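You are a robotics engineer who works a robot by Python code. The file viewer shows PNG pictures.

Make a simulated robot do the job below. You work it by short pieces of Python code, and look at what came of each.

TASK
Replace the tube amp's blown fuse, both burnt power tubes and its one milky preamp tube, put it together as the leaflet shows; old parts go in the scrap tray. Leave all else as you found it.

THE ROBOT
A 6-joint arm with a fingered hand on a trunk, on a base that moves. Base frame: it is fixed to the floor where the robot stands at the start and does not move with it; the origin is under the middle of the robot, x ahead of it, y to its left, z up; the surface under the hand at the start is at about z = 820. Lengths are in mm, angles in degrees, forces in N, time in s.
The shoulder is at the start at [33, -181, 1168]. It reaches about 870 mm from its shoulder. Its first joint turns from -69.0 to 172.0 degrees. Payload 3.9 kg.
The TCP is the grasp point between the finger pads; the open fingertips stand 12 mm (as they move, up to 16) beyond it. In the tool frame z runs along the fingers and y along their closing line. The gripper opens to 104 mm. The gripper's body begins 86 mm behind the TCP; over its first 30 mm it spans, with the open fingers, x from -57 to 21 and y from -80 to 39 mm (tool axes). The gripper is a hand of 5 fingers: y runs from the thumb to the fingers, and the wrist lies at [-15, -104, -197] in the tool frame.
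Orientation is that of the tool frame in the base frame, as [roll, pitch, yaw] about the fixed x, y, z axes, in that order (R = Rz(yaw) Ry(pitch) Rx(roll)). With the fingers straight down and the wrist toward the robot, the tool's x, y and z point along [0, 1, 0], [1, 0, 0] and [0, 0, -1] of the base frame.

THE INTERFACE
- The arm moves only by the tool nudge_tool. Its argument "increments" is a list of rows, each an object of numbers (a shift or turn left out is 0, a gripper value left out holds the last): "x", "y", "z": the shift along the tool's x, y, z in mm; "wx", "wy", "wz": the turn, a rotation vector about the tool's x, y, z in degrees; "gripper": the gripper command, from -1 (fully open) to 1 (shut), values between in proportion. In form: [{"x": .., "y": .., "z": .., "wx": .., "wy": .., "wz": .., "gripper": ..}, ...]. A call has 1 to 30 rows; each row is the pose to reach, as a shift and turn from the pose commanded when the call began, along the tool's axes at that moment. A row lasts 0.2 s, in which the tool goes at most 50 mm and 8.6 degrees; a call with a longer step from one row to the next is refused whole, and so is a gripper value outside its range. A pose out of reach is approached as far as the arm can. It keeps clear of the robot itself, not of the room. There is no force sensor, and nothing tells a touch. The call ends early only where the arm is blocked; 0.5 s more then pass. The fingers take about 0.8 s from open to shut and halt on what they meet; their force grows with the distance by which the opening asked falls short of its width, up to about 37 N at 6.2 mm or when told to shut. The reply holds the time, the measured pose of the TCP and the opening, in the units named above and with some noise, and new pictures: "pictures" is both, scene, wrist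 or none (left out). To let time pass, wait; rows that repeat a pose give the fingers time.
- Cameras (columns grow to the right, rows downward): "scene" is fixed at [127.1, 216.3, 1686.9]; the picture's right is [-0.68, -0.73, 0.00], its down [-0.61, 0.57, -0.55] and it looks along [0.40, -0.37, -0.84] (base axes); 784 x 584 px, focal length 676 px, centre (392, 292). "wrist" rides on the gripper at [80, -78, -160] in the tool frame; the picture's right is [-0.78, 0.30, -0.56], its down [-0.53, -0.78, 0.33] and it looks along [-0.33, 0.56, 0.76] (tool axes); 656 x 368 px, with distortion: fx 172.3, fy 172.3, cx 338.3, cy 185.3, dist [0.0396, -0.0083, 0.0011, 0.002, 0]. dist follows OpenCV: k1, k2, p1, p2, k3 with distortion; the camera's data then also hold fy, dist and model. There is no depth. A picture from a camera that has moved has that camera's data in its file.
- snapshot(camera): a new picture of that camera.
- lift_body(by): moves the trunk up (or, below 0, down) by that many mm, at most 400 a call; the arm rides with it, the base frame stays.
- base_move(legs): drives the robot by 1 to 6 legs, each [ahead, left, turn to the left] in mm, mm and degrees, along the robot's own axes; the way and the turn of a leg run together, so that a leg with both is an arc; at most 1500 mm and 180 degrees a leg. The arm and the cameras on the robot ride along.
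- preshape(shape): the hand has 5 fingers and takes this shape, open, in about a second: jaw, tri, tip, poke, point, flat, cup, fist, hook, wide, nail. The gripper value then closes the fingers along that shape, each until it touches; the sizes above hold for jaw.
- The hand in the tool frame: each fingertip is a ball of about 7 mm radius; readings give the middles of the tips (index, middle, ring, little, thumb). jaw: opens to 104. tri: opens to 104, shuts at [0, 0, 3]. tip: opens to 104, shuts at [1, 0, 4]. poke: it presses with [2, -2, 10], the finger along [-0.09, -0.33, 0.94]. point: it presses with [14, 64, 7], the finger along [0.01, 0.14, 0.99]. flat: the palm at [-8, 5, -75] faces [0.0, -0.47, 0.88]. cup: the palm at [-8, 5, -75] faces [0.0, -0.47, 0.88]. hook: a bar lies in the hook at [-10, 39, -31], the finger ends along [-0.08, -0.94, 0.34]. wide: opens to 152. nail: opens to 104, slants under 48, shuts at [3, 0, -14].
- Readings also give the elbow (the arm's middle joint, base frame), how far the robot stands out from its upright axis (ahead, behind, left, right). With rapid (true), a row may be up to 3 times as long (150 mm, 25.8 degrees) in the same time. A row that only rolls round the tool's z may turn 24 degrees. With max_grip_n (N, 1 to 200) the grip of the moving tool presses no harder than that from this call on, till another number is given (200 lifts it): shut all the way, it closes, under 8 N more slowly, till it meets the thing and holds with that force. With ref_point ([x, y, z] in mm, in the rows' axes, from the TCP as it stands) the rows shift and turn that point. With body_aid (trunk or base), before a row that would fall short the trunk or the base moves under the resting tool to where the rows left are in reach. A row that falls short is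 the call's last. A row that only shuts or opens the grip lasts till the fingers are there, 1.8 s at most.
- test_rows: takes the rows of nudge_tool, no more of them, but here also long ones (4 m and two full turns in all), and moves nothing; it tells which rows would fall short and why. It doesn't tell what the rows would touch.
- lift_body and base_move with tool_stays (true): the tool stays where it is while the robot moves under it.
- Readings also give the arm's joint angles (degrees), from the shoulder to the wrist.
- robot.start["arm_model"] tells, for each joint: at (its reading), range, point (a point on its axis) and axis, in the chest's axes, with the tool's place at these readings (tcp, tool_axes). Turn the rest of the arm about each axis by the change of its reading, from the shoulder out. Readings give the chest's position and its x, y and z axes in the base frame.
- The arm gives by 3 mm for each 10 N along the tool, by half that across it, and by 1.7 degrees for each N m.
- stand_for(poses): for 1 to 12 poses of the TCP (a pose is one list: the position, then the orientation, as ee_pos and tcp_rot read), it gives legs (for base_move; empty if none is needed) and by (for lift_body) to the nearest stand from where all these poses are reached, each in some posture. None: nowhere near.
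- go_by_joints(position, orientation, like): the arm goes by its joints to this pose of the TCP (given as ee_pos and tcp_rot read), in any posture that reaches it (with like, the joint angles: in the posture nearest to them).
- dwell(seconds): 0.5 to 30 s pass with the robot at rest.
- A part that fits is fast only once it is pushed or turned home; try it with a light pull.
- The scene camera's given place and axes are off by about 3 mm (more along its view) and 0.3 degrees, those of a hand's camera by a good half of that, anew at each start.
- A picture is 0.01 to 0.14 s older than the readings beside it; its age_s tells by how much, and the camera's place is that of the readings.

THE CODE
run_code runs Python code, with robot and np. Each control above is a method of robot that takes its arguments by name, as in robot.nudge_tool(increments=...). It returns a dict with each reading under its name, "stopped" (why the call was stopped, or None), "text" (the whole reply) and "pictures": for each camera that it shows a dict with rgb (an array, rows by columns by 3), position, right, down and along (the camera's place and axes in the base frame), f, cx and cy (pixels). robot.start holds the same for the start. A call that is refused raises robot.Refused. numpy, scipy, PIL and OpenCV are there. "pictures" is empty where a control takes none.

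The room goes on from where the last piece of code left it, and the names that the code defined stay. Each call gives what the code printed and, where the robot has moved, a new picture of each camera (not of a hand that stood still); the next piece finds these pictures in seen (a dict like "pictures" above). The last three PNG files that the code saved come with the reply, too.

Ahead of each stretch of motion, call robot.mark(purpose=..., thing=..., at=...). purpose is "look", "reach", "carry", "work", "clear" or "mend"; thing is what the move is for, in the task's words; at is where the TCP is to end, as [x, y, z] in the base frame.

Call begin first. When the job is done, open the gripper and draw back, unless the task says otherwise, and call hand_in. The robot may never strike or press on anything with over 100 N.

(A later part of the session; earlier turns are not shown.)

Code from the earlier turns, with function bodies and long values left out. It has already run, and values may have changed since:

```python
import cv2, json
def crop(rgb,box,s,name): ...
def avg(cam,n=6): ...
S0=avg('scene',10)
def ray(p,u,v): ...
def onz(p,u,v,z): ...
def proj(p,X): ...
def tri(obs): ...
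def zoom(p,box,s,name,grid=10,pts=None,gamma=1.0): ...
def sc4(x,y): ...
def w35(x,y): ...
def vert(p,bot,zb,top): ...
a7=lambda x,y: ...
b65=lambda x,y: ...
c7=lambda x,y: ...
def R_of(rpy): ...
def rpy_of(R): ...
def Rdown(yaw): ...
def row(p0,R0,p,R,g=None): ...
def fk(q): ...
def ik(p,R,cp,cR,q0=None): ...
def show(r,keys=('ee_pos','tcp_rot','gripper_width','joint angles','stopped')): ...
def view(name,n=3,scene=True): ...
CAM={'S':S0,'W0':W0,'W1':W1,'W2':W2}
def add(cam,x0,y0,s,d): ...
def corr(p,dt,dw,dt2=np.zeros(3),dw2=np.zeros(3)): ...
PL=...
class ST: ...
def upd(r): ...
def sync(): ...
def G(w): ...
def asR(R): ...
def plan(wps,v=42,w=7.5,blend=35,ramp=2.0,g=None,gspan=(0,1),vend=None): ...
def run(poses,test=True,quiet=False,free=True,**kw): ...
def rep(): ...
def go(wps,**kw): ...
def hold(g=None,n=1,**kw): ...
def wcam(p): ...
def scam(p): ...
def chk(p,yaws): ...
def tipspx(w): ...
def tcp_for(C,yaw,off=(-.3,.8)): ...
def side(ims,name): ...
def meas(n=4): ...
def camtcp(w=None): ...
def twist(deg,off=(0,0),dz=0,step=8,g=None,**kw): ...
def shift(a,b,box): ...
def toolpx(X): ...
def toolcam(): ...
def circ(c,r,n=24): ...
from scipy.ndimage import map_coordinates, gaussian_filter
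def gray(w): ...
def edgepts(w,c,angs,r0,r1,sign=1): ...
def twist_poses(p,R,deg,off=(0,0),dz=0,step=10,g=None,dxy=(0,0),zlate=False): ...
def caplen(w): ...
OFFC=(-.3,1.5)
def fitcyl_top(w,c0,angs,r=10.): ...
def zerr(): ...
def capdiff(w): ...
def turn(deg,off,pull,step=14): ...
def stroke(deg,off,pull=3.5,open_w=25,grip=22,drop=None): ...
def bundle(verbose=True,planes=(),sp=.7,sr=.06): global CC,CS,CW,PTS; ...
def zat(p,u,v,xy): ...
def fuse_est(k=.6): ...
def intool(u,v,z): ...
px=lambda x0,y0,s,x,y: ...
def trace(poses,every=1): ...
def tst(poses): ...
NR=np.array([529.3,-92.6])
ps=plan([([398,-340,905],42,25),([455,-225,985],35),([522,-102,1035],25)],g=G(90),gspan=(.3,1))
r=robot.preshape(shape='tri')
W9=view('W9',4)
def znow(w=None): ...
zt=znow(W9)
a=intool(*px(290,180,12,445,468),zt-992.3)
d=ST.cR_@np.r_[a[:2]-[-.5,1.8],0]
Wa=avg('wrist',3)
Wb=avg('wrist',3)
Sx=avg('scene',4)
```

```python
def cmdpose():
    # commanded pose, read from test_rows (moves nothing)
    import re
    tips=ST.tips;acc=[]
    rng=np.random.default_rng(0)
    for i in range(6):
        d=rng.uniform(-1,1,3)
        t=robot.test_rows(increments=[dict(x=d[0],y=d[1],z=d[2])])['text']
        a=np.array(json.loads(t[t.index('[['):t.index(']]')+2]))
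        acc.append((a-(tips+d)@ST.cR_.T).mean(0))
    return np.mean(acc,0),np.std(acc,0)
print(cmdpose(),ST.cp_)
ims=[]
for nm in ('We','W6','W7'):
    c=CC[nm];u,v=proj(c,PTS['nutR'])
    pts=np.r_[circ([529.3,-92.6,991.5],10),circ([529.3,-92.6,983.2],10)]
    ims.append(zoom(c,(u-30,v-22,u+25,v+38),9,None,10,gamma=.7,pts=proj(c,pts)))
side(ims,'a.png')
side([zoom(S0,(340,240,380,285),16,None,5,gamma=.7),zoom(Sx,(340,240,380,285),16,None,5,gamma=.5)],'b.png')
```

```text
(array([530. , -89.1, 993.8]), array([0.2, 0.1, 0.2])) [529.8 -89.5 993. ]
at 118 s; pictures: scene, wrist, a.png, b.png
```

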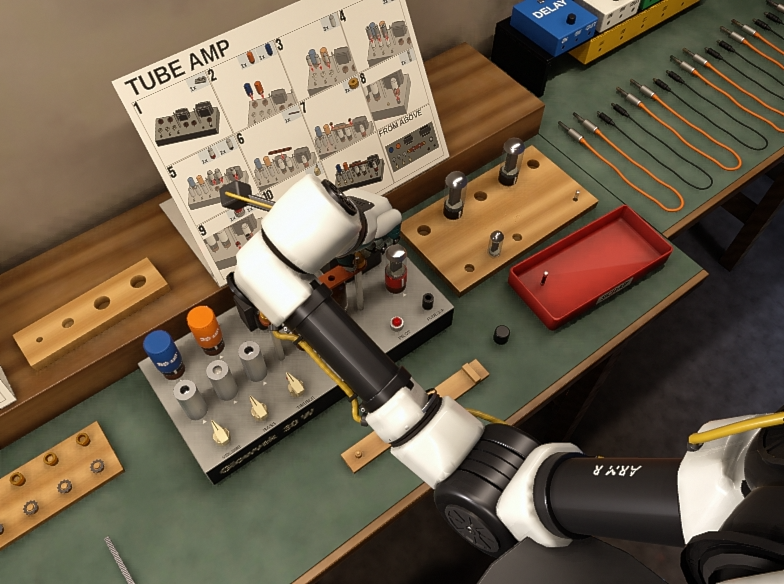

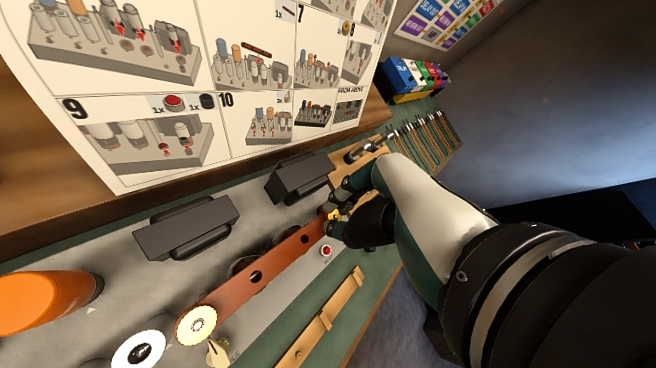

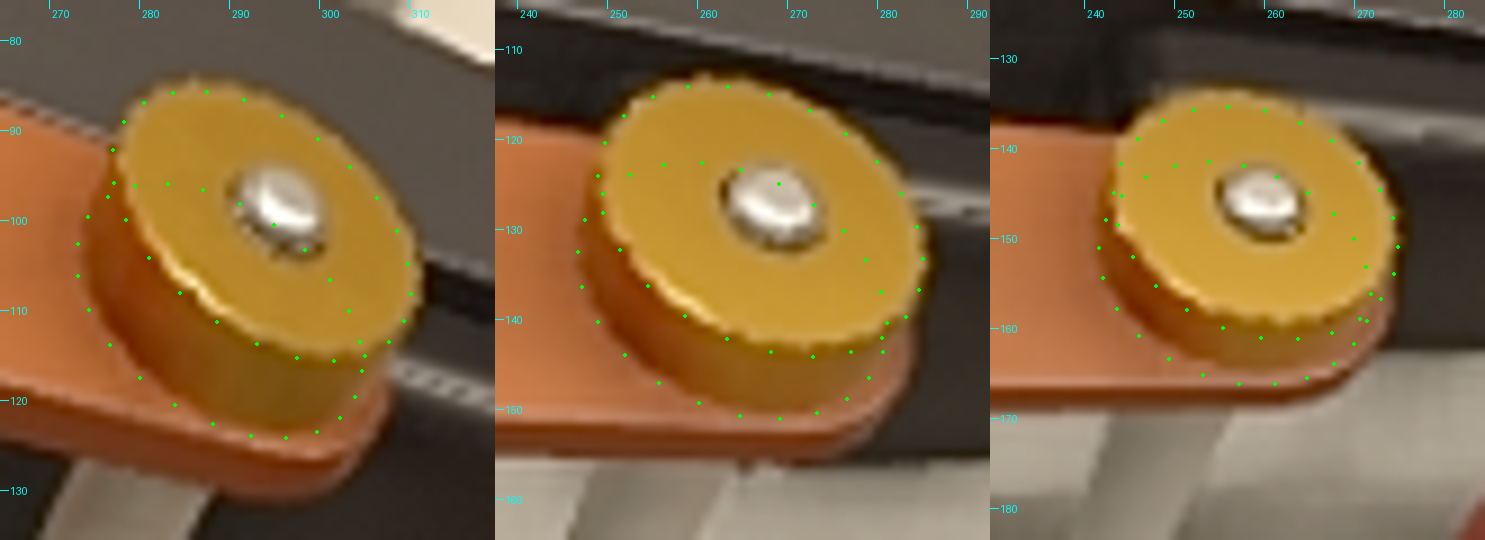

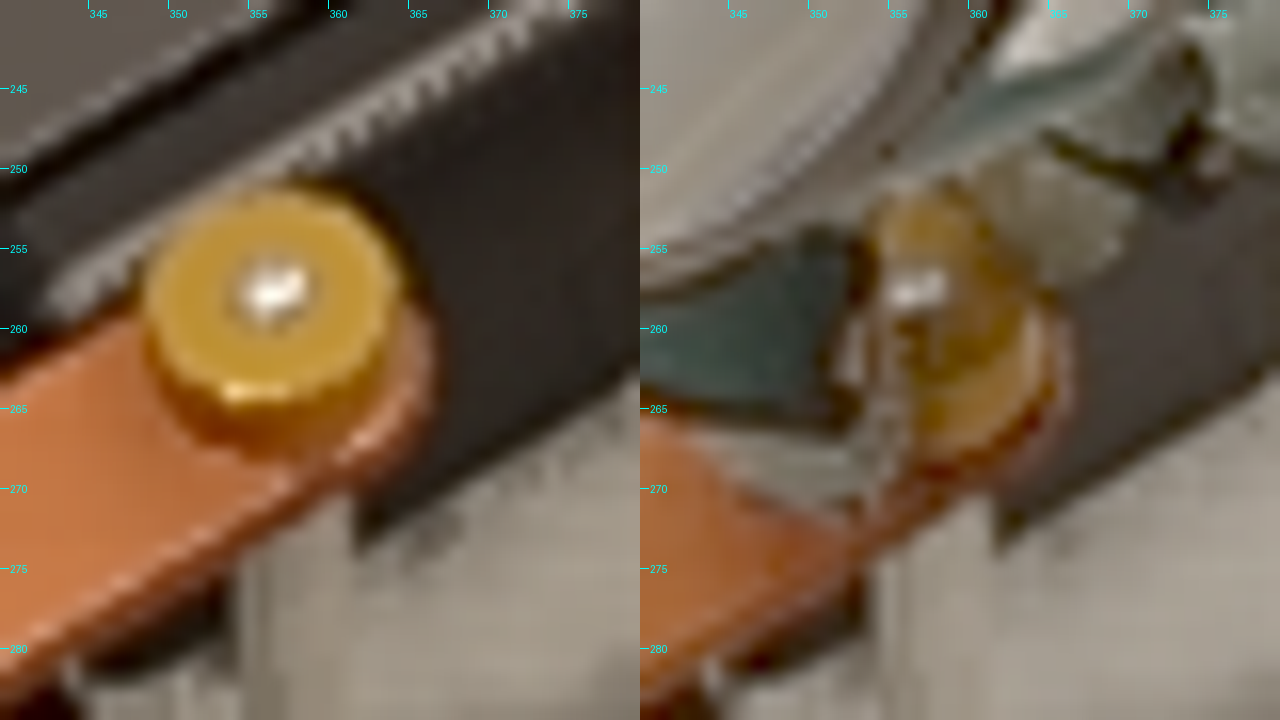

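```python
CAM['Wn']=Wa
add('Wn',0,0,3.3,{'nutL':(643,1078),'hole1':(840,913),'hole2':(1003,787),'nutR':(1104,714),'mO':(289,1025),'tr1tf':(789,710),'tr1tb':(749,640),'tr1tl':(484,859),'tr2tl':(952,634),'tr2tf':(1107,556),'leafBR':(1182,414),'stBR':(1180,875),'stFR':(1203,916),'sh3':(450,1168)})
bundle(planes=PL,verbose=False)
print({k:PTS[k] for k in ('nutL','nutR','hole1','hole2','sh3','mT1')})
c=CC['Wn'];cam=toolcam()
Rc=np.array([c['right'],c['down'],c['along']]).T;Rt=np.array([cam['right'],cam['down'],cam['along']]).T
Rw=Rc@Rt.T;print('TCP by PnP',c['position']-Rw@cam['position'])
T=np.array([529.9,-87.6,997.8])+ST.tips@ST.R.T
def sphere_outline(cam,c,r,n=20):
    d=c-cam['position'];d/=np.linalg.norm(d);a=np.cross(d,[0,0,1.]);a/=np.linalg.norm(a);b=np.cross(d,a)
    t=np.linspace(0,2*np.pi,n,endpoint=False);return proj(cam,c+r*(np.outer(np.cos(t),a)+np.outer(np.sin(t),b)))
pts=np.concatenate([sphere_outline(CC['S'],T[i],7) for i in (0,1,4)])
pw=np.concatenate([sphere_outline(cam,ST.tips[i],7) for i in (0,1,4)])
side([zoom(Sx,(335,235,385,285),14,None,5,gamma=.5,pts=pts),zoom(avg('wrist',4),(310,190,360,240),14,None,5,gamma=.6,pts=pw)],'a.png')
```

```text
scene [-0.09 -0.08 -0.99 -0.03 -0.11 -0.06] wrist [ 0.77  0.41  0.1   0.1  -0.08  0.01] +- [1.16 0.91 1.58 0.08 0.06 0.1 ] rms 0.9138844409524451
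{'W0': [-0.3, 0.3, 1.0], 'W1': [-1.3, -0.5, 0.8], 'W2': [-0.3, -0.5, -0.7], 'W3': [0.1, -0.2, -0.8], 'W5': [0.2, 0.6, 0.2], 'W4': [0.1, -0.4, 0.1], 'We': [0.0, -1.6, 0.1], 'Wc': [0.4, -0.1, -0.1], 'W7': [0.5, -0.5, 0.2], 'W6': [-0.1, 0.2, -0.2], 'W8': [0.9, 1.3, 0.1], 'Wn': [-0.6, -0.6, -0.5]}
  big S tr2tf [-0.19  0.88]
  big S tr1tb [ 0.82 -0.51]
  big W1 fusetop [1.22 0.25]
  big W2 tr1tb [-0.06  2.28]
  big We s1 [0.81 0.47]
{'nutL': array([542.4,  38.5, 992.9]), 'nutR': array([529.5, -92.6, 993.1]), 'hole1': array([538.6,  -1.1, 983. ]), 'hole2': array([533.5, -52.8, 983.1]), 'sh3': array([546.7,  76.1, 936.2]), 'mT1': array([518.2,   0.9, 873.6])}
TCP by PnP [530.  -89.5 996. ]
at 118 s; pictures: a.png
```

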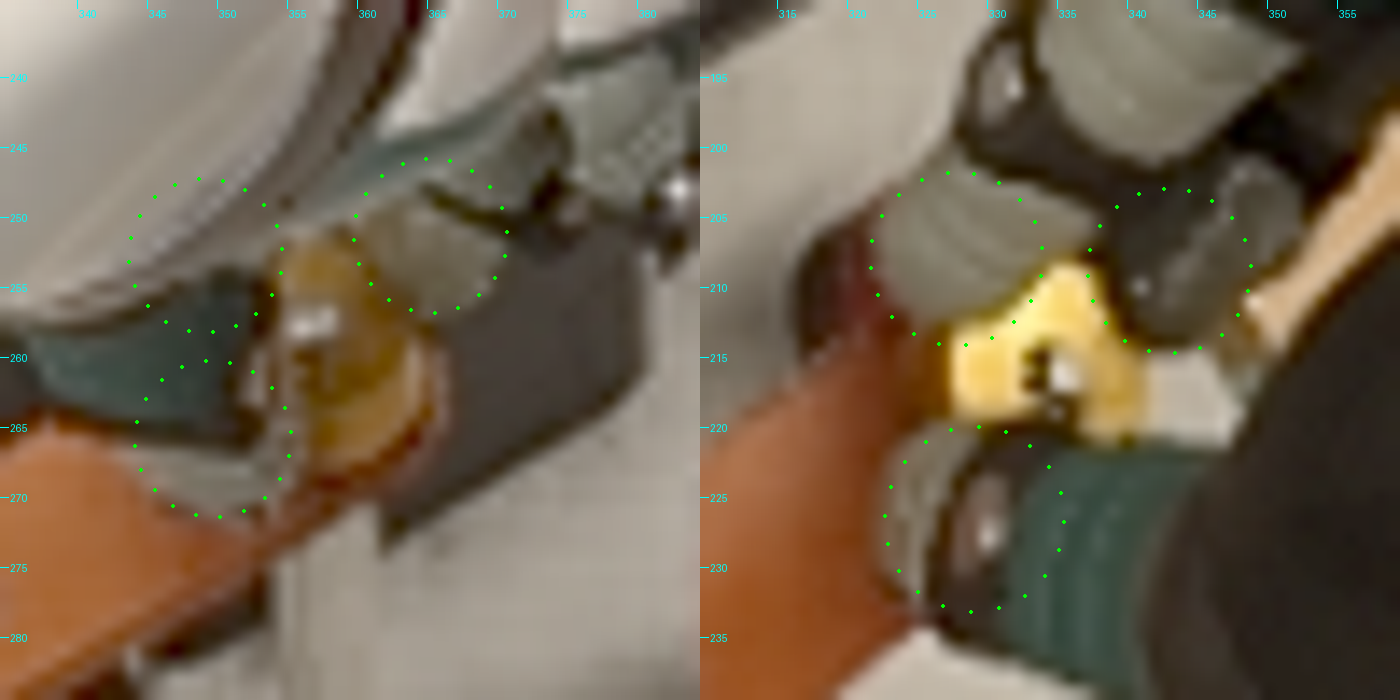

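```python
def resync():
    p,sd=cmdpose();ST.cp_=p
resync()
robot.mark(purpose='mend',thing='right thumb nut of the tube clamp',at=[529,-92,993])
NR=np.array([529.5,-92.6])
p=np.r_[ST.cp_[:2],998.]
ps=[(p,ST.cR_,None),(p,ST.cR_,G(26))]
run(ps,quiet=True,test=False)
go([(tcp_for([NR[0],NR[1],997.5],52,OFFC),52,4),(tcp_for([NR[0],NR[1],992.5],55,OFFC),55)],v=3)
print(ST.r['fingertips'])
Wa=avg('wrist',3);zt=znow(Wa);print(zt)
zoom(Wa,(305,190,360,245),14,'a.png',5,gamma=.8,pts=toolpx(circ([-.5,1.8,zt-991.7],10)))
```

```text
pos [528.6 -91.8 992.5] rot [179.9, 0.4, 54.8] w 24.0 | err [ 0.16 -0.31  0.  ] [-0.38  0.15 -0.2 ] | q [ 19.  -0.   0. 102. -24. -92.  34.] chest z 1337.9
[[9.4, 21.1, 3.7], [-8.0, 19.9, 4.3], [-25.5, -7.4, -56.1], [-36.0, -8.5, -62.0], [0.0, -21.3, 3.6]]
992.2284570849516
at 121 s; pictures: scene, wrist, a.png
```

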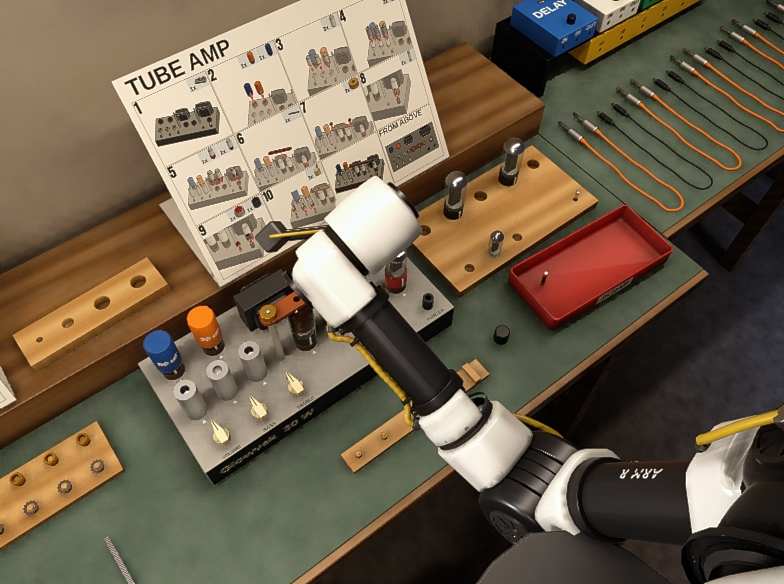

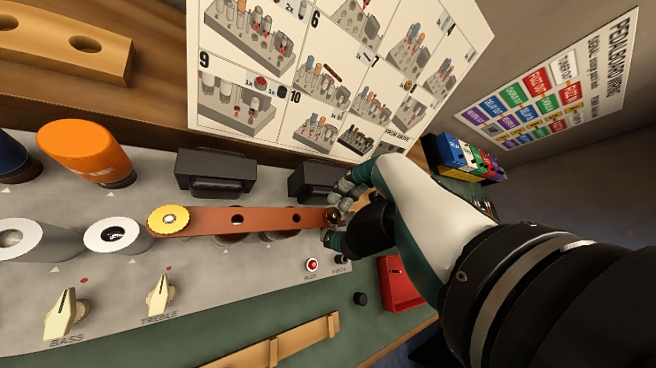

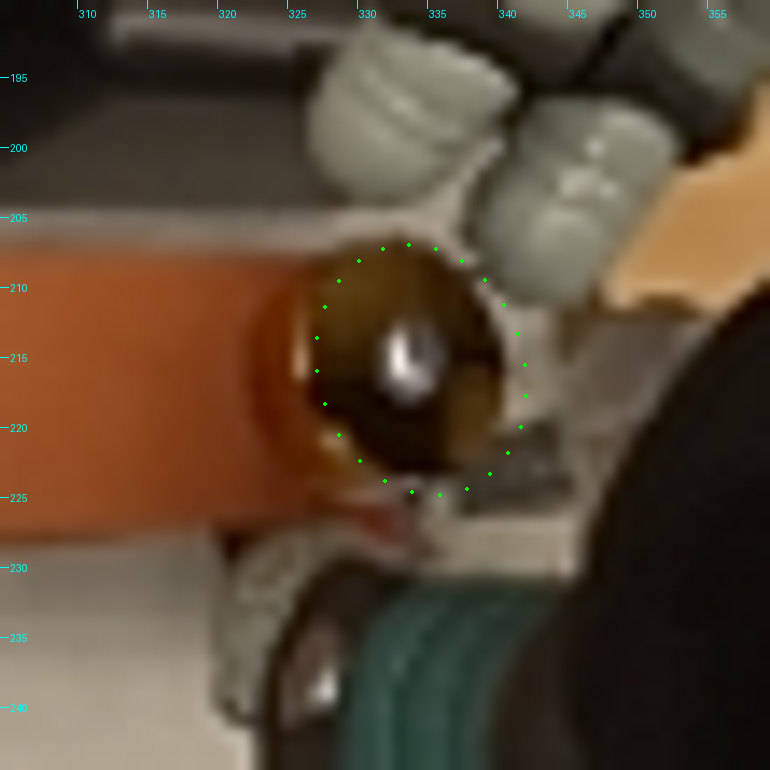

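```python
a=intool(333.0,215.0,zt-991.7);d=ST.cR_@np.r_[a[:2]-[-.4,1.8],0];print(a,d)
run([(ST.cp_+d,ST.cR_,None)],quiet=True)
hold(g=1,max_grip_n=14);print(ST.r['fingertips'])
Wb=avg('wrist',3);print(znow(Wb))
zoom(Wb,(305,190,360,245),14,'a.png',5,gamma=.8,pts=toolpx(circ([-.5,1.8,zt-991.7],10)))
```

```text
[1.9 1.5 0.5] [ 1.1  2.1 -0. ]
pos [528.9 -88.3 995.2] rot [179.7, 0.2, 54.8] w 2.9 | err [-0.6   1.07  2.7 ] [-0.34 -0.13 -0.2 ] | q [ 20.  -0.   0. 102. -25. -92.  35.] chest z 1337.8
[[9.6, 7.2, 5.3], [-9.1, 11.8, 4.2], [-25.5, -7.4, -56.1], [-36.0, -8.5, -62.0], [0.1, -11.2, 2.4]]
995.6490834767085
at 122 s; pictures: scene, wrist, a.png
```

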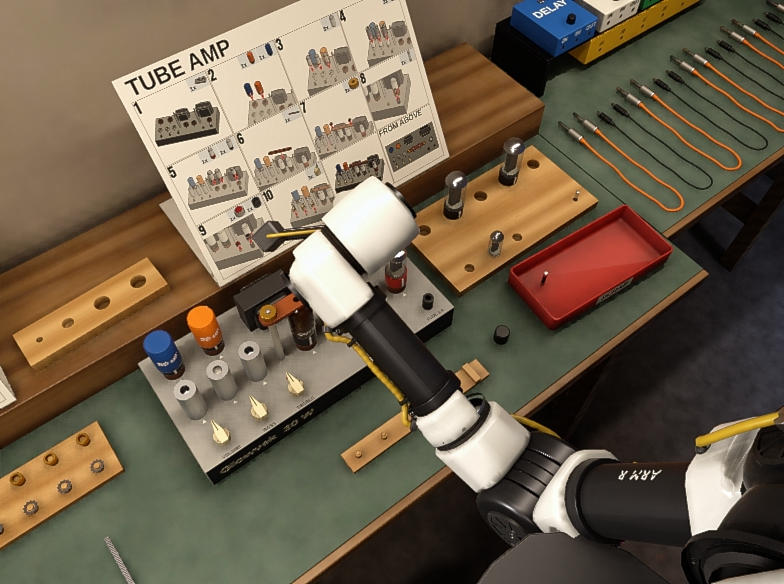

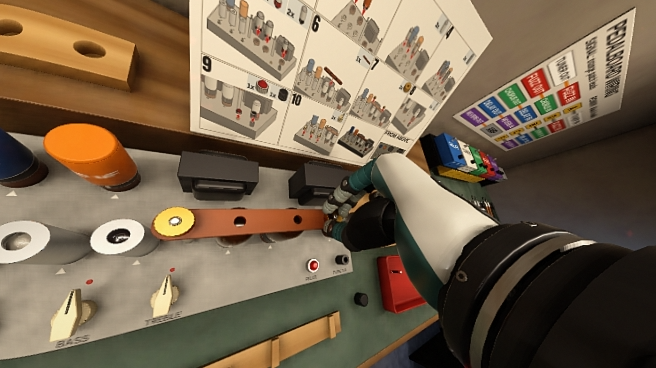

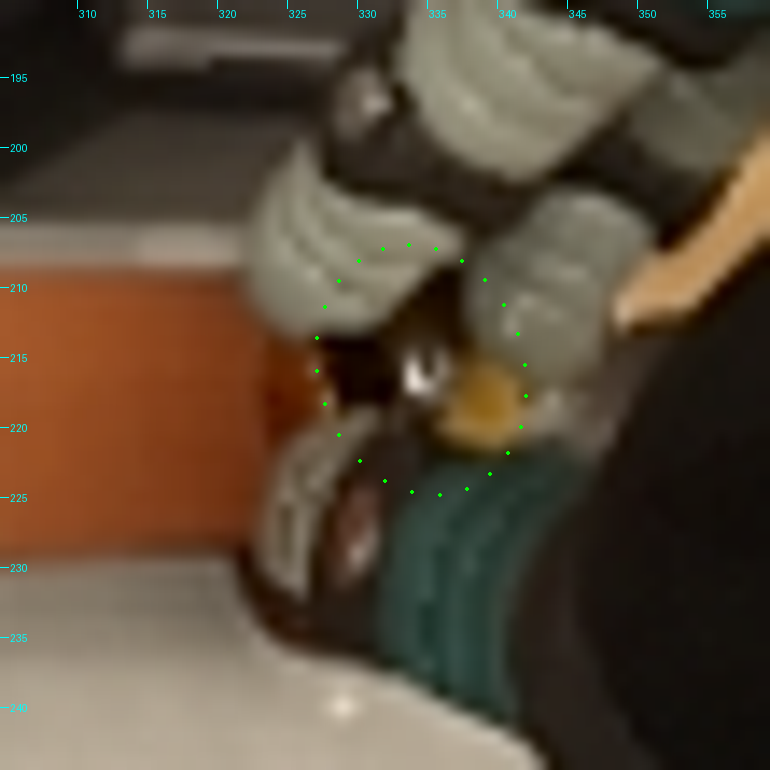

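```python
robot.mark(purpose='work',thing='right thumb nut of the tube clamp',at=[529,-92,993])
OFFN=(-.4,1.8)
run(twist_poses(ST.cp_,ST.cR_,65,OFFN,step=12));print(ST.r['fingertips'])
Wc3=avg('wrist',4);Sx=avg('scene',8);print(camtcp(Wc3)[0])
T=(ST.p+camtcp(Wc3)[0])/2+ST.tips@ST.R.T
pts=np.concatenate([sphere_outline(CC['S'],T[i],7) for i in (0,1,4)])
pw=np.concatenate([sphere_outline(toolcam(),ST.tips[i],7) for i in (0,1,4)])
side([zoom(Sx,(332,232,382,282),14,None,5,gamma=.6),zoom(Wc3,(310,190,360,240),14,None,5,gamma=.6)],'a.png')
side([zoom(Sx,(332,232,382,282),14,None,5,gamma=.6,pts=pts),zoom(Wc3,(310,190,360,240),14,None,5,gamma=.6,pts=pw)],'b.png')
```

```text
pos [535.3 -96.8 995.7] rot [179.5, 1.0, 119.1] w 0.0 | err [ 6.31 -5.52  3.2 ] [-0.62 -0.93 -0.9 ] | q [ 16.  25.   0. 109.  35. -86. -11.] chest z 1337.4
[[10.5, 14.4, 6.2], [-9.4, 1.9, 0.5], [-25.3, -3.9, -65.7], [-38.5, -4.5, -70.4], [-2.0, -6.7, 2.4]]
[535.6 -98.1 995.6]
at 124 s; pictures: scene, wrist, a.png, b.png
```

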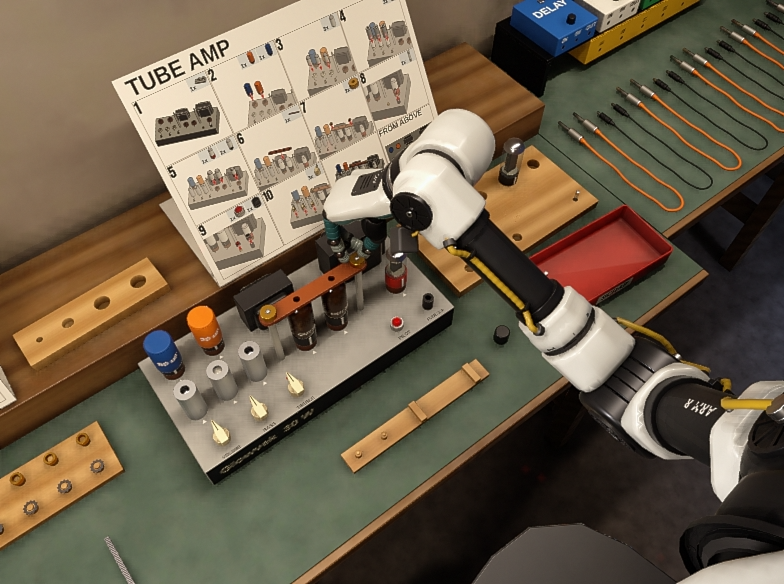

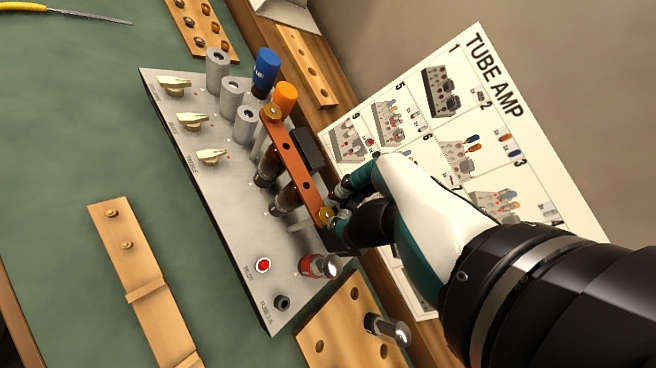

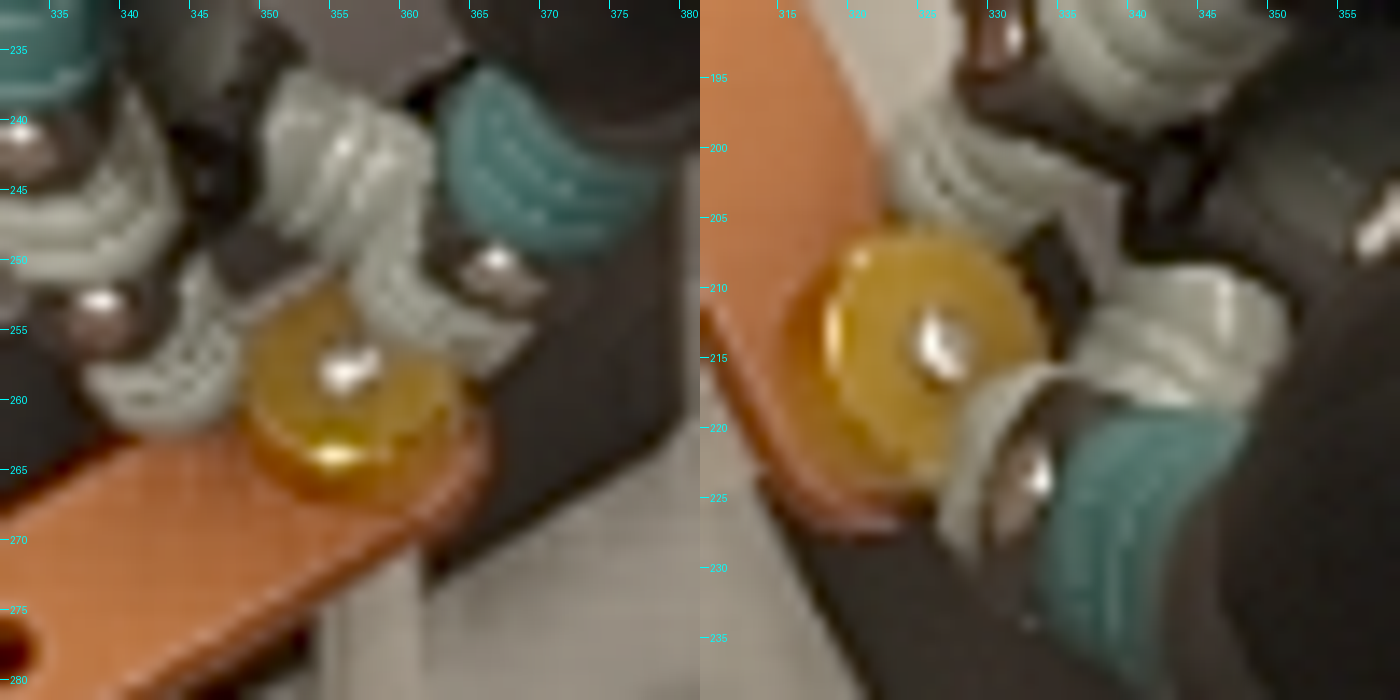

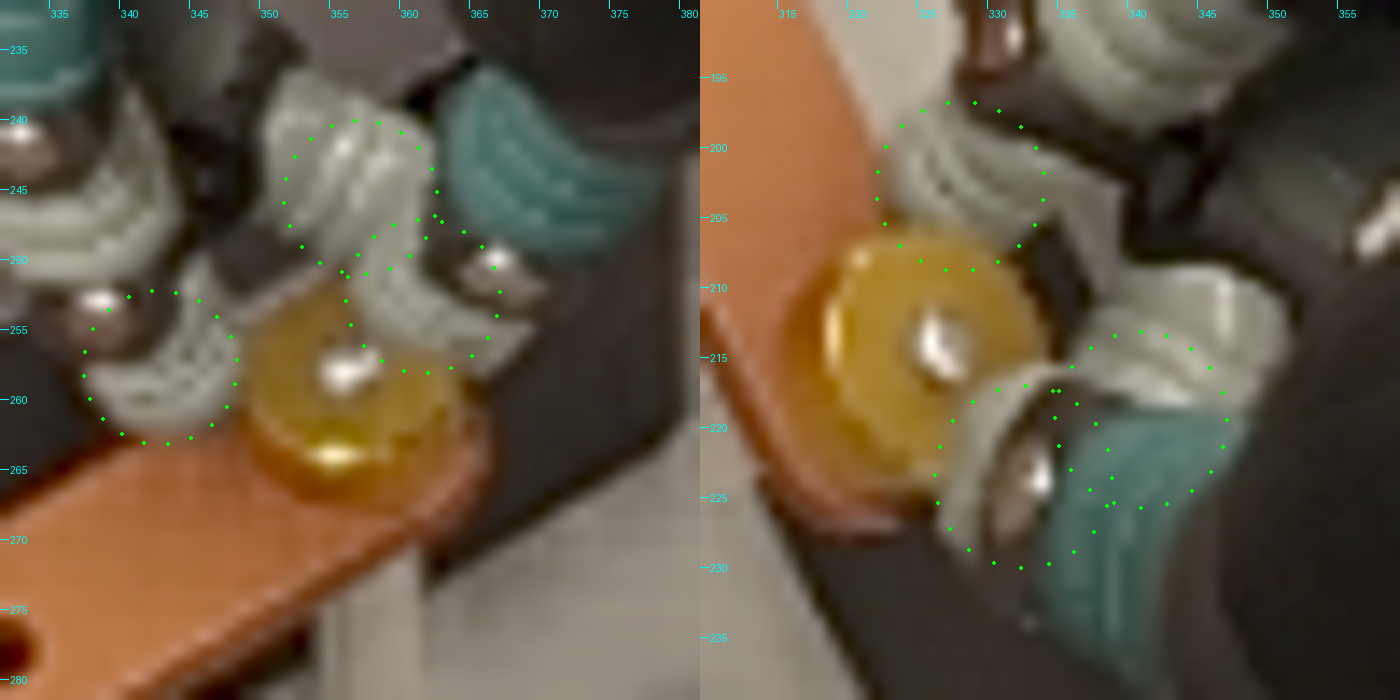

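```python
robot.mark(purpose='mend',thing='right thumb nut of the tube clamp',at=[529,-92,993])
p=ST.cp_+[0,0,2.5]
run([(p,ST.cR_,G(28))],test=False)
run(twist_poses(ST.cp_,ST.cR_,-62,OFFN,step=18,dz=-2,zlate=True));print(ST.r['fingertips'])
Wa=avg('wrist',3);zt=znow(Wa);print(zt,cmdpose()[0],ST.cp_)
zoom(Wa,(305,190,360,245),14,'a.png',5,gamma=.8,pts=toolpx(circ([-.5,1.8,zt-991.7],10)))
Sx=avg('scene',3);print('amp shift px',shift(S0,Sx,(170,370,310,470)))
```

```text
pos [528.7 -89.4 997.2] rot [180.0, 0.5, 119.7] w 19.8 | err [-0.29  1.88  2.2 ] [-0.43 -0.25 -0.3 ] | q [ 16.  24.   0. 109.  36. -87. -12.] chest z 1337.3
pos [529.7 -90.3 991.6] rot [-179.9, 0.0, 58.1] w 28.3 | err [ 0.27 -0.86 -1.4 ] [0.05 0.08 0.1 ] | q [ 19.   1.   0. 103. -22. -92.  32.] chest z 1337.8
[[8.6, 21.4, 3.6], [-8.3, 21.4, 4.4], [-24.7, -6.8, -55.4], [-35.4, -8.6, -61.4], [-0.3, -22.0, 2.6]]
991.8320777011832 [529.1 -89.6 993.1] [529.4 -89.4 993. ]
amp shift px [-0.05999999865889549, 0.05000000074505806]
at 127 s; pictures: scene, wrist, a.png
```

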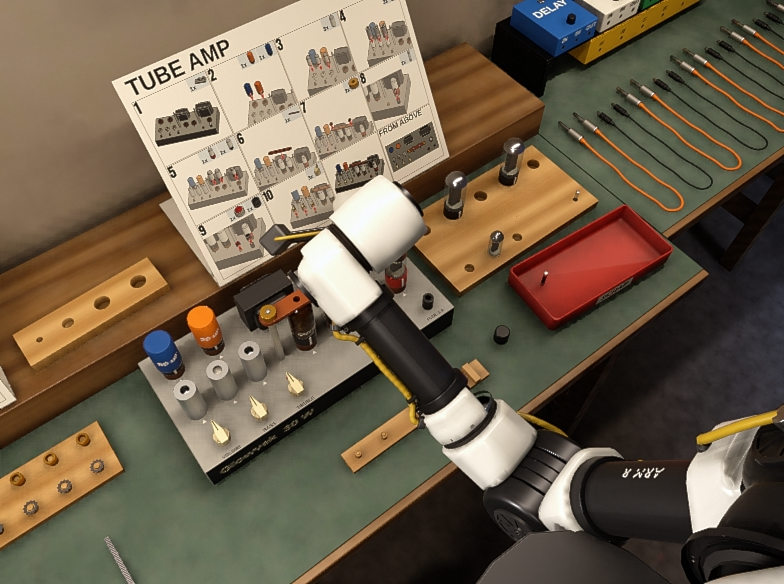

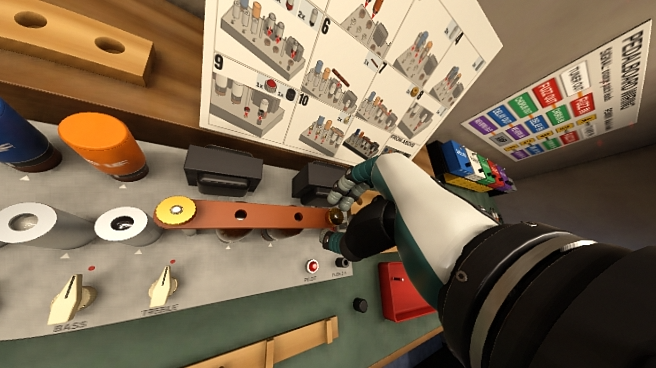

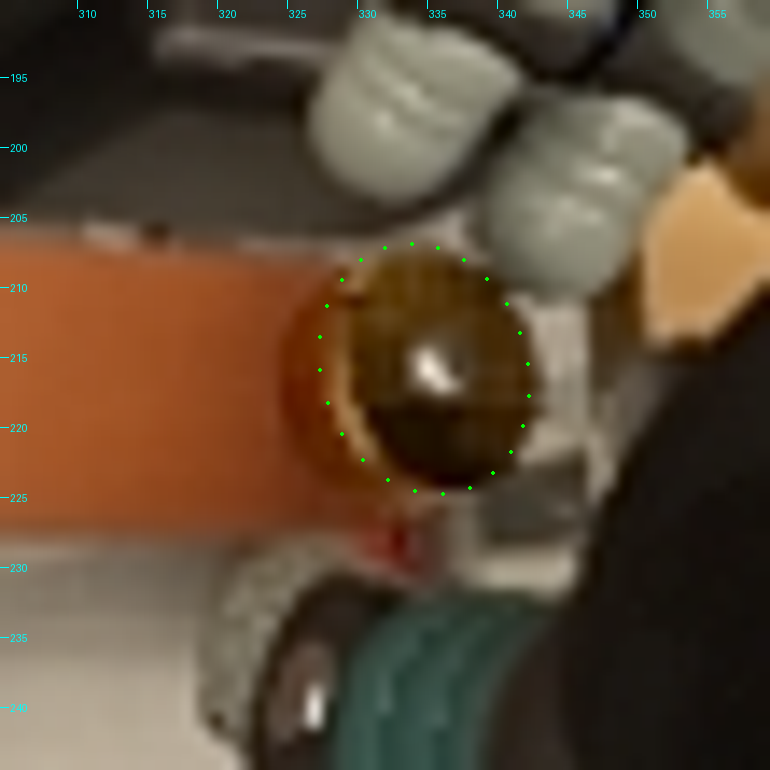

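```python
a=intool(335.6,216.0,zt-991.7);d=ST.cR_@np.r_[a[:2]-[-.4,1.8],0];print(a,d)
run([(ST.cp_+d*.8,ST.cR_,G(21)),(ST.cp_+d*.8,ST.cR_,G(14))],max_grip_n=20);print(ST.r['fingertips'])
Wb=avg('wrist',3);print(znow(Wb),shift(Wa,Wb,(150,190,300,260)))
zoom(Wb,(305,190,360,245),14,'a.png',5,gamma=.7,pts=toolpx(circ([-.5,1.8,zt-991.7],10)))
```

```text
[-1.3  1.9  0.1] [-0.4 -0.8  0. ]
pos [526.2 -90.5 992.7] rot [180.0, 0.0, 58.2] w 17.3 | err [-2.89 -0.41 -0.3 ] [-0.  -0.   0.2] | q [ 19.   1.   0. 104. -22. -92.  32.] chest z 1337.4
[[8.1, 14.0, 3.1], [-10.0, 12.8, 1.6], [-24.5, -7.4, -63.1], [-36.2, -7.4, -68.3], [0.3, -13.4, 2.0]]
992.9421498511456 [-0.47999998927116394, -1.6100000143051147]
at 128 s; pictures: scene, wrist, a.png
```

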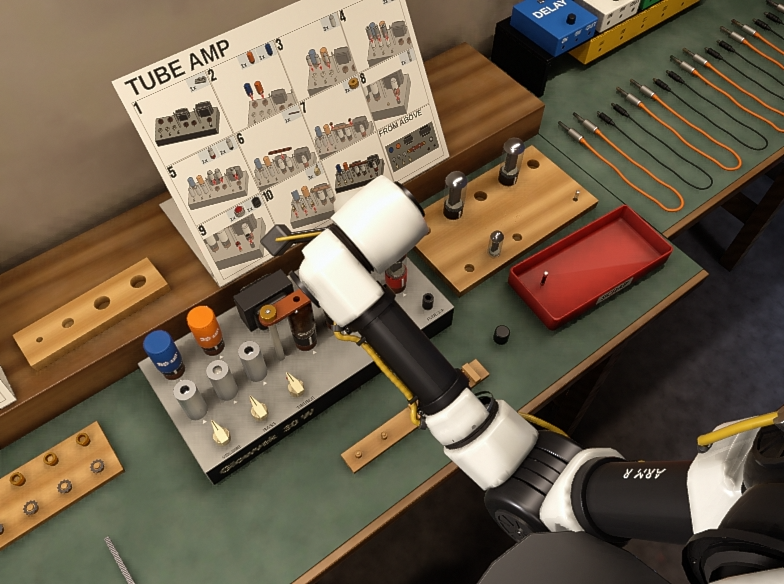

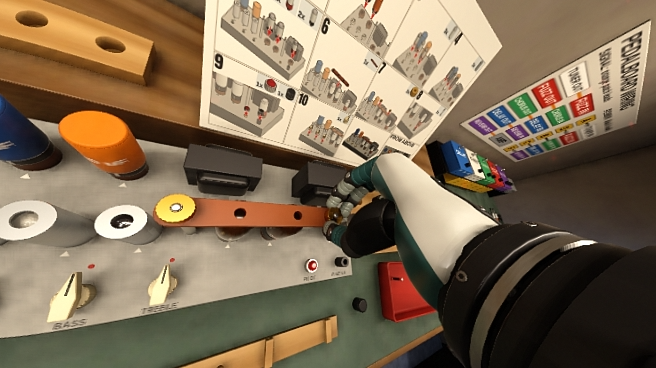

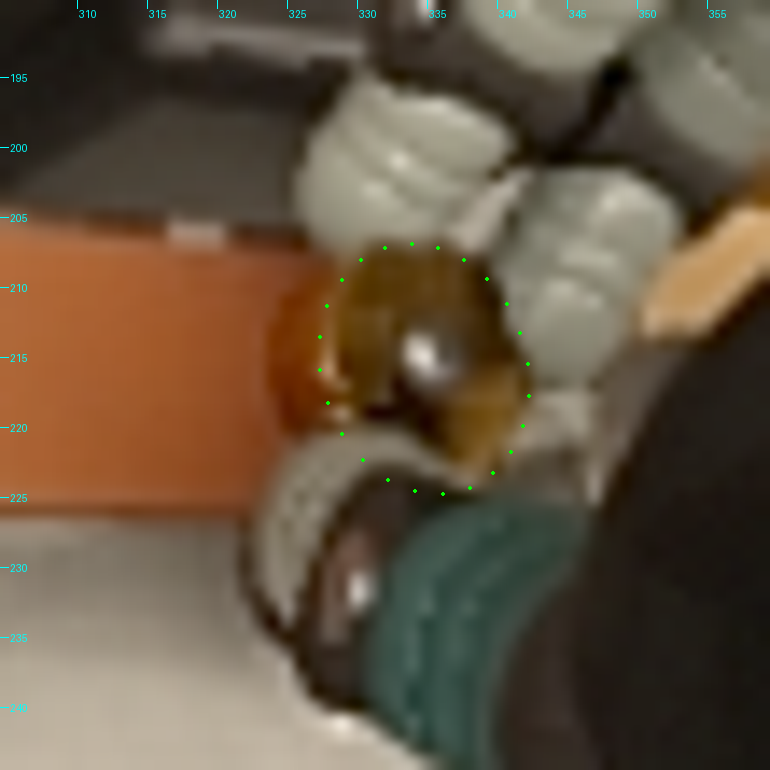

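```python
robot.mark(purpose='work',thing='right thumb nut of the tube clamp',at=[529,-92,993])
run(twist_poses(ST.cp_,ST.cR_,60,OFFN,step=10));print(ST.r['fingertips'])
Wc3=avg('wrist',4);Sx=avg('scene',8);print(camtcp(Wc3)[0])
side([zoom(Sx,(332,232,382,282),14,None,5,gamma=.6),zoom(Wc3,(310,190,360,240),14,None,5,gamma=.6)],'a.png')
```

```text
pos [530.1 -95.  993.6] rot [179.9, 0.6, 117.9] w 16.4 | err [ 1.47 -3.12  0.6 ] [-0.48 -0.37 -0.1 ] | q [ 16.  24.   0. 109.  34. -87. -10.] chest z 1338.9
[[6.4, 17.8, 3.5], [-9.2, 10.3, 2.1], [-25.8, -4.0, -66.0], [-36.9, -5.1, -70.2], [0.8, -13.3, 2.1]]
[530.3 -93.5 995.6]
at 130 s; pictures: scene, wrist, a.png
```

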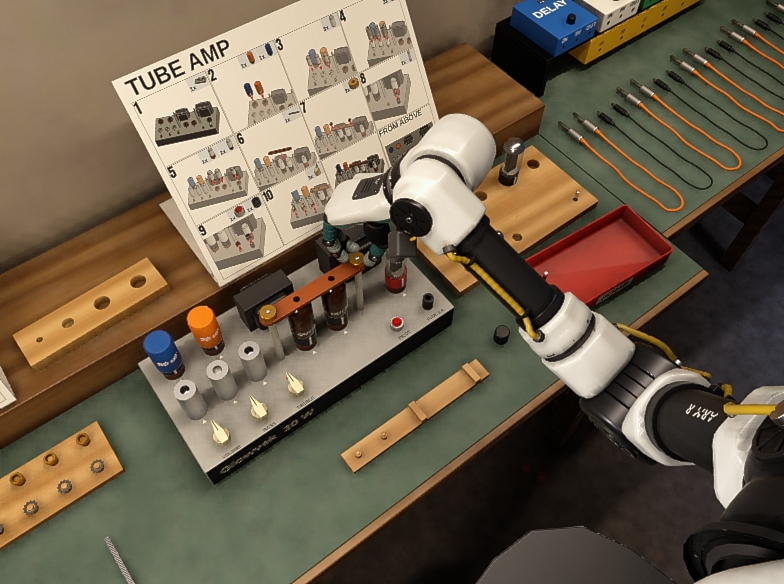

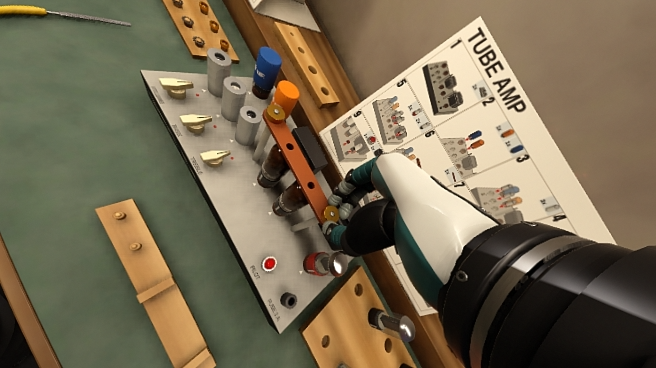

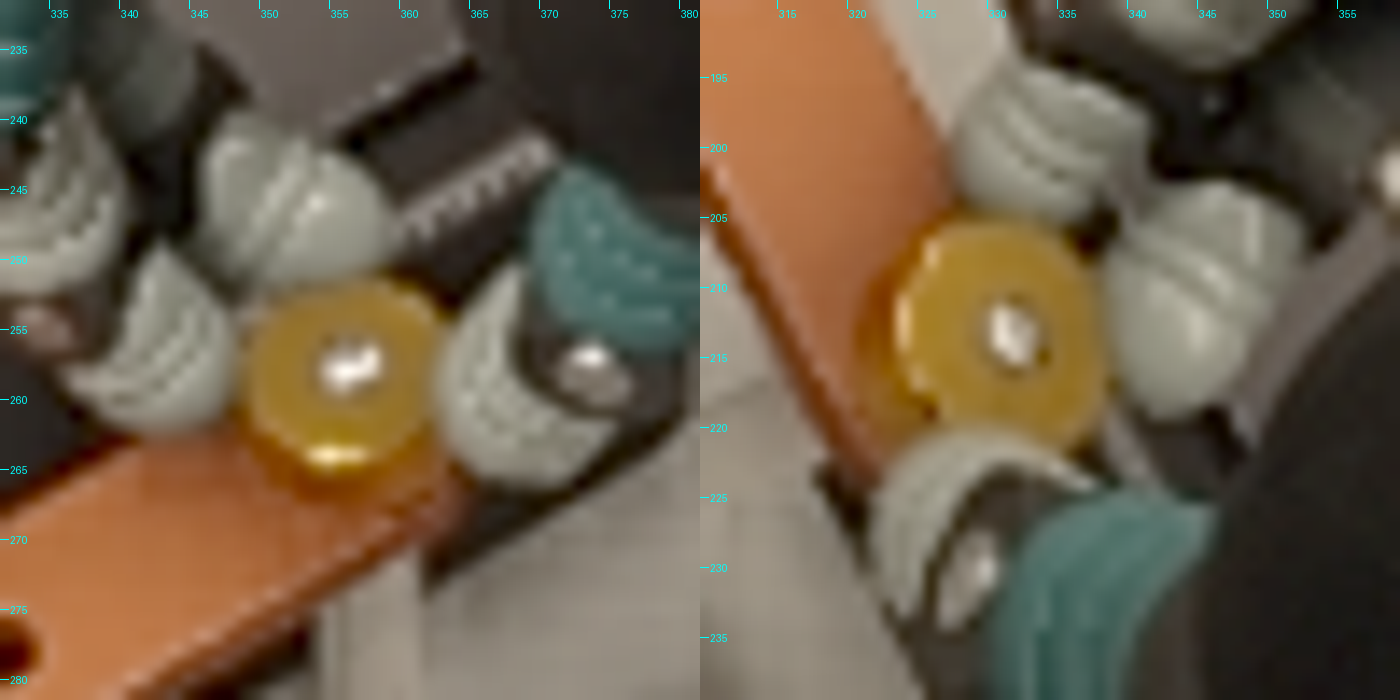

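```python
def nutpx(w,guess=(334,215)):
    # centre of the nut's top from its bright stud
    g=gaussian_filter(w['rgb'].astype(float).min(2),1.0);u0,v0=[int(round(x)) for x in guess]
    sub=g[v0-5:v0+6,u0-5:u0+6];j,i=np.unravel_index(np.argmax(sub),sub.shape)
    return u0-5+i,v0-5+j
p=ST.cp_+[0,0,2.3]
ps=[(p,ST.cR_,None),(p,ST.cR_,G(26))]+twist_poses(p,ST.cR_,-68,OFFN,step=18)
run(ps)
Wa=avg('wrist',3)
hold(g=G(13.5));print(ST.r['fingertips'])
Wb=avg('wrist',3);print(znow(Wb))
run(twist_poses(ST.cp_,ST.cR_,115,OFFN,step=12));print(ST.r['fingertips'])
Wc3=avg('wrist',4);Sx=avg('scene',8);print(camtcp(Wc3)[0])
side([zoom(x,(315,195,355,235),12,None,5,gamma=.6) for x in (Wa,Wb,Wc3)],'a.png')
side([zoom(x,(332,232,382,282),14,None,5,gamma=.6) for x in (S0,Sx)],'b.png')
```

```text
pos [528.6 -90.5 995.8] rot [-179.9, 0.3, 50.2] w 28.6 | err [-0.68 -0.58  0.5 ] [-0.17  0.27  0.2 ] | q [ 21.  -1.   0. 101. -28. -94.  38.] chest z 1337.9
pos [528.3 -90.3 995.6] rot [-180.0, 0.2, 50.2] w 15.6 | err [-0.98 -0.38  0.3 ] [-0.15  0.13  0.2 ] | q [ 20.  -1.   0. 101. -28. -94.  38.] chest z 1337.9
[[9.1, 13.1, 3.4], [-9.1, 11.6, 2.6], [-25.0, -7.4, -61.0], [-34.8, -8.2, -67.1], [-0.5, -13.4, 1.9]]
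994.7469801813509
pos [544.  -94.  997.4] rot [179.9, 1.7, 163.7] w 14.2 | err [14.45 -0.98  2.1 ] [-0.36 -1.66 -1.3 ] | q [  28.   28.    0.   93.   62. -100.  -54.] chest z 1338.1
[[4.8, 16.8, 5.4], [-9.7, 13.3, 3.2], [-24.7, -5.5, -56.0], [-36.0, -7.9, -62.9], [-0.7, -15.2, 3.0]]
[543.3 -93.1 997.1]
at 136 s; pictures: scene, wrist, a.png, b.png
```

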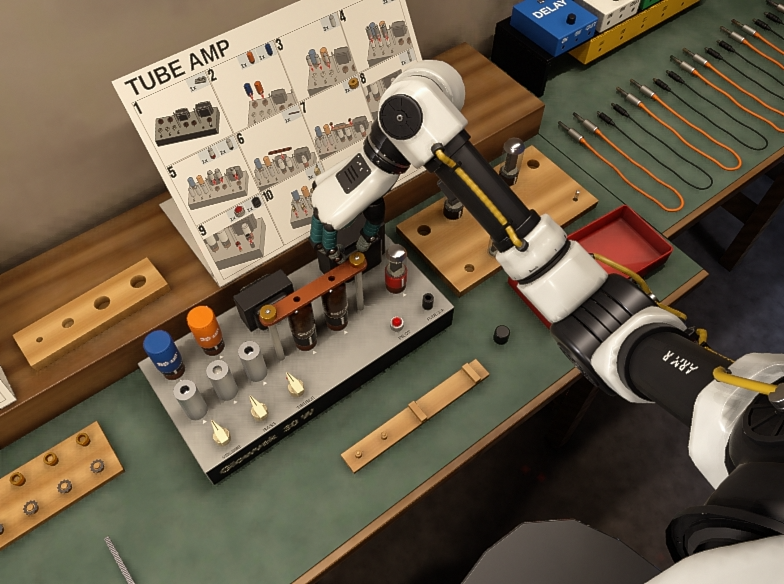

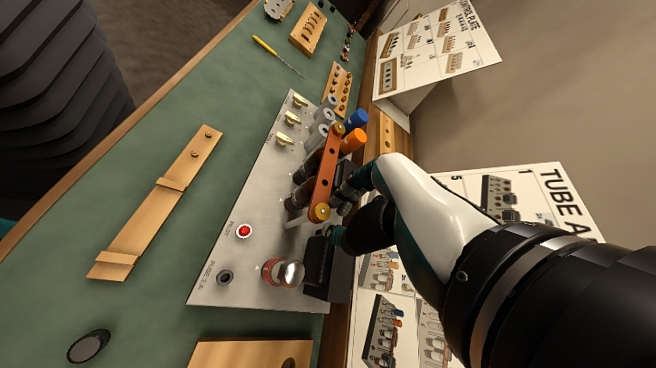

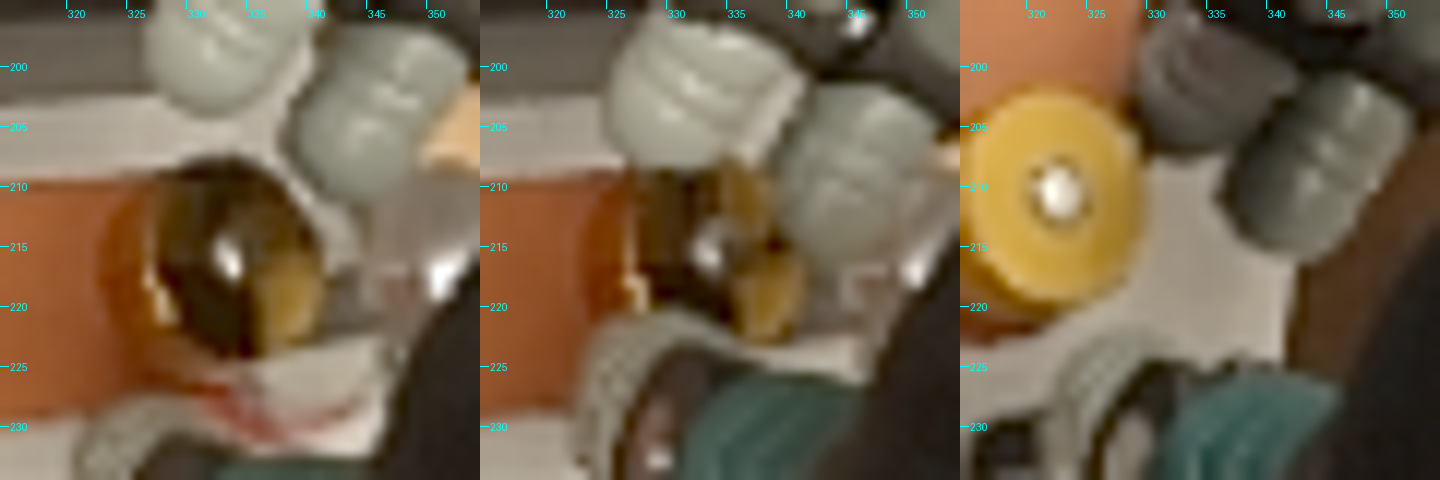

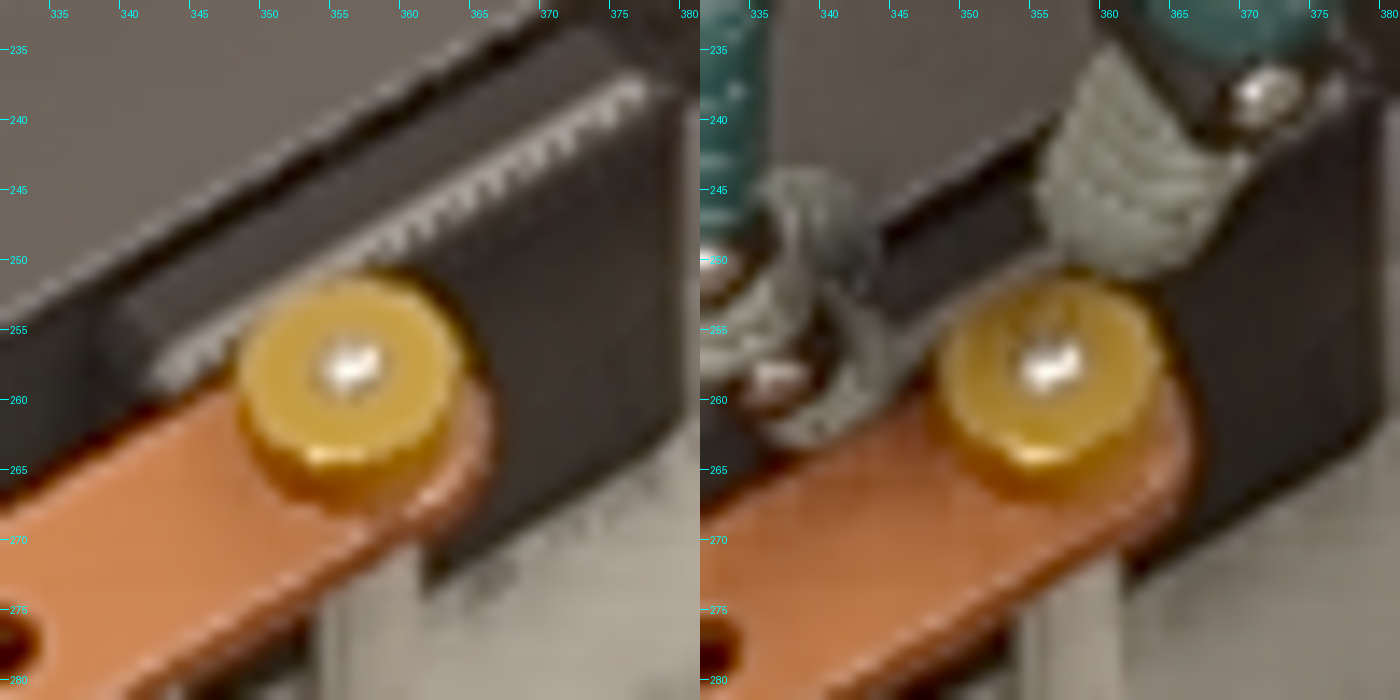

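```python
robot.mark(purpose='mend',thing='right thumb nut of the tube clamp',at=[529,-92,1000])
p=ST.cp_.copy()
run([(p+[8,0,1],ST.cR_,None),(p+[13,0,5],ST.cR_,None),(p+[10,0,12],ST.cR_,None),(p+[3,0,13],ST.cR_,G(9))],quiet=True)
c=tcp_for([NR[0],NR[1],1008],165,OFFN)
ps=twist_poses(ST.cp_,ST.cR_,-135,OFFN,step=18,dxy=(c-ST.cp_)[:2]+[0,.8])
run(ps);print(ST.r['fingertips'])
Wa=avg('wrist',3);zt=znow(Wa);print(zt)
Sa=avg('scene',6)
side([zoom(Wa,(305,190,360,245),13,None,5,gamma=.8,pts=toolpx(circ([-.4,1.5,zt-992.3],10))),zoom(Sa,(332,232,382,282),14,None,5,gamma=.6)],'a.png')
```

```text
pos [ 528.1  -89.7 1009. ] rot [179.7, 0.0, 29.8] w 7.7 | err [-0.85  0.34  0.7 ] [-0.26 -0.15 -0.2 ] | q [  26.   -5.    0.   94.  -39. -100.   55.] chest z 1337.9
[[8.7, 11.2, 4.0], [-8.0, 11.0, 3.5], [-25.6, -6.5, -55.4], [-36.2, -7.7, -62.0], [0.0, -12.6, 2.3]]
1008.7904613924014
at 140 s; pictures: scene, wrist, a.png
```

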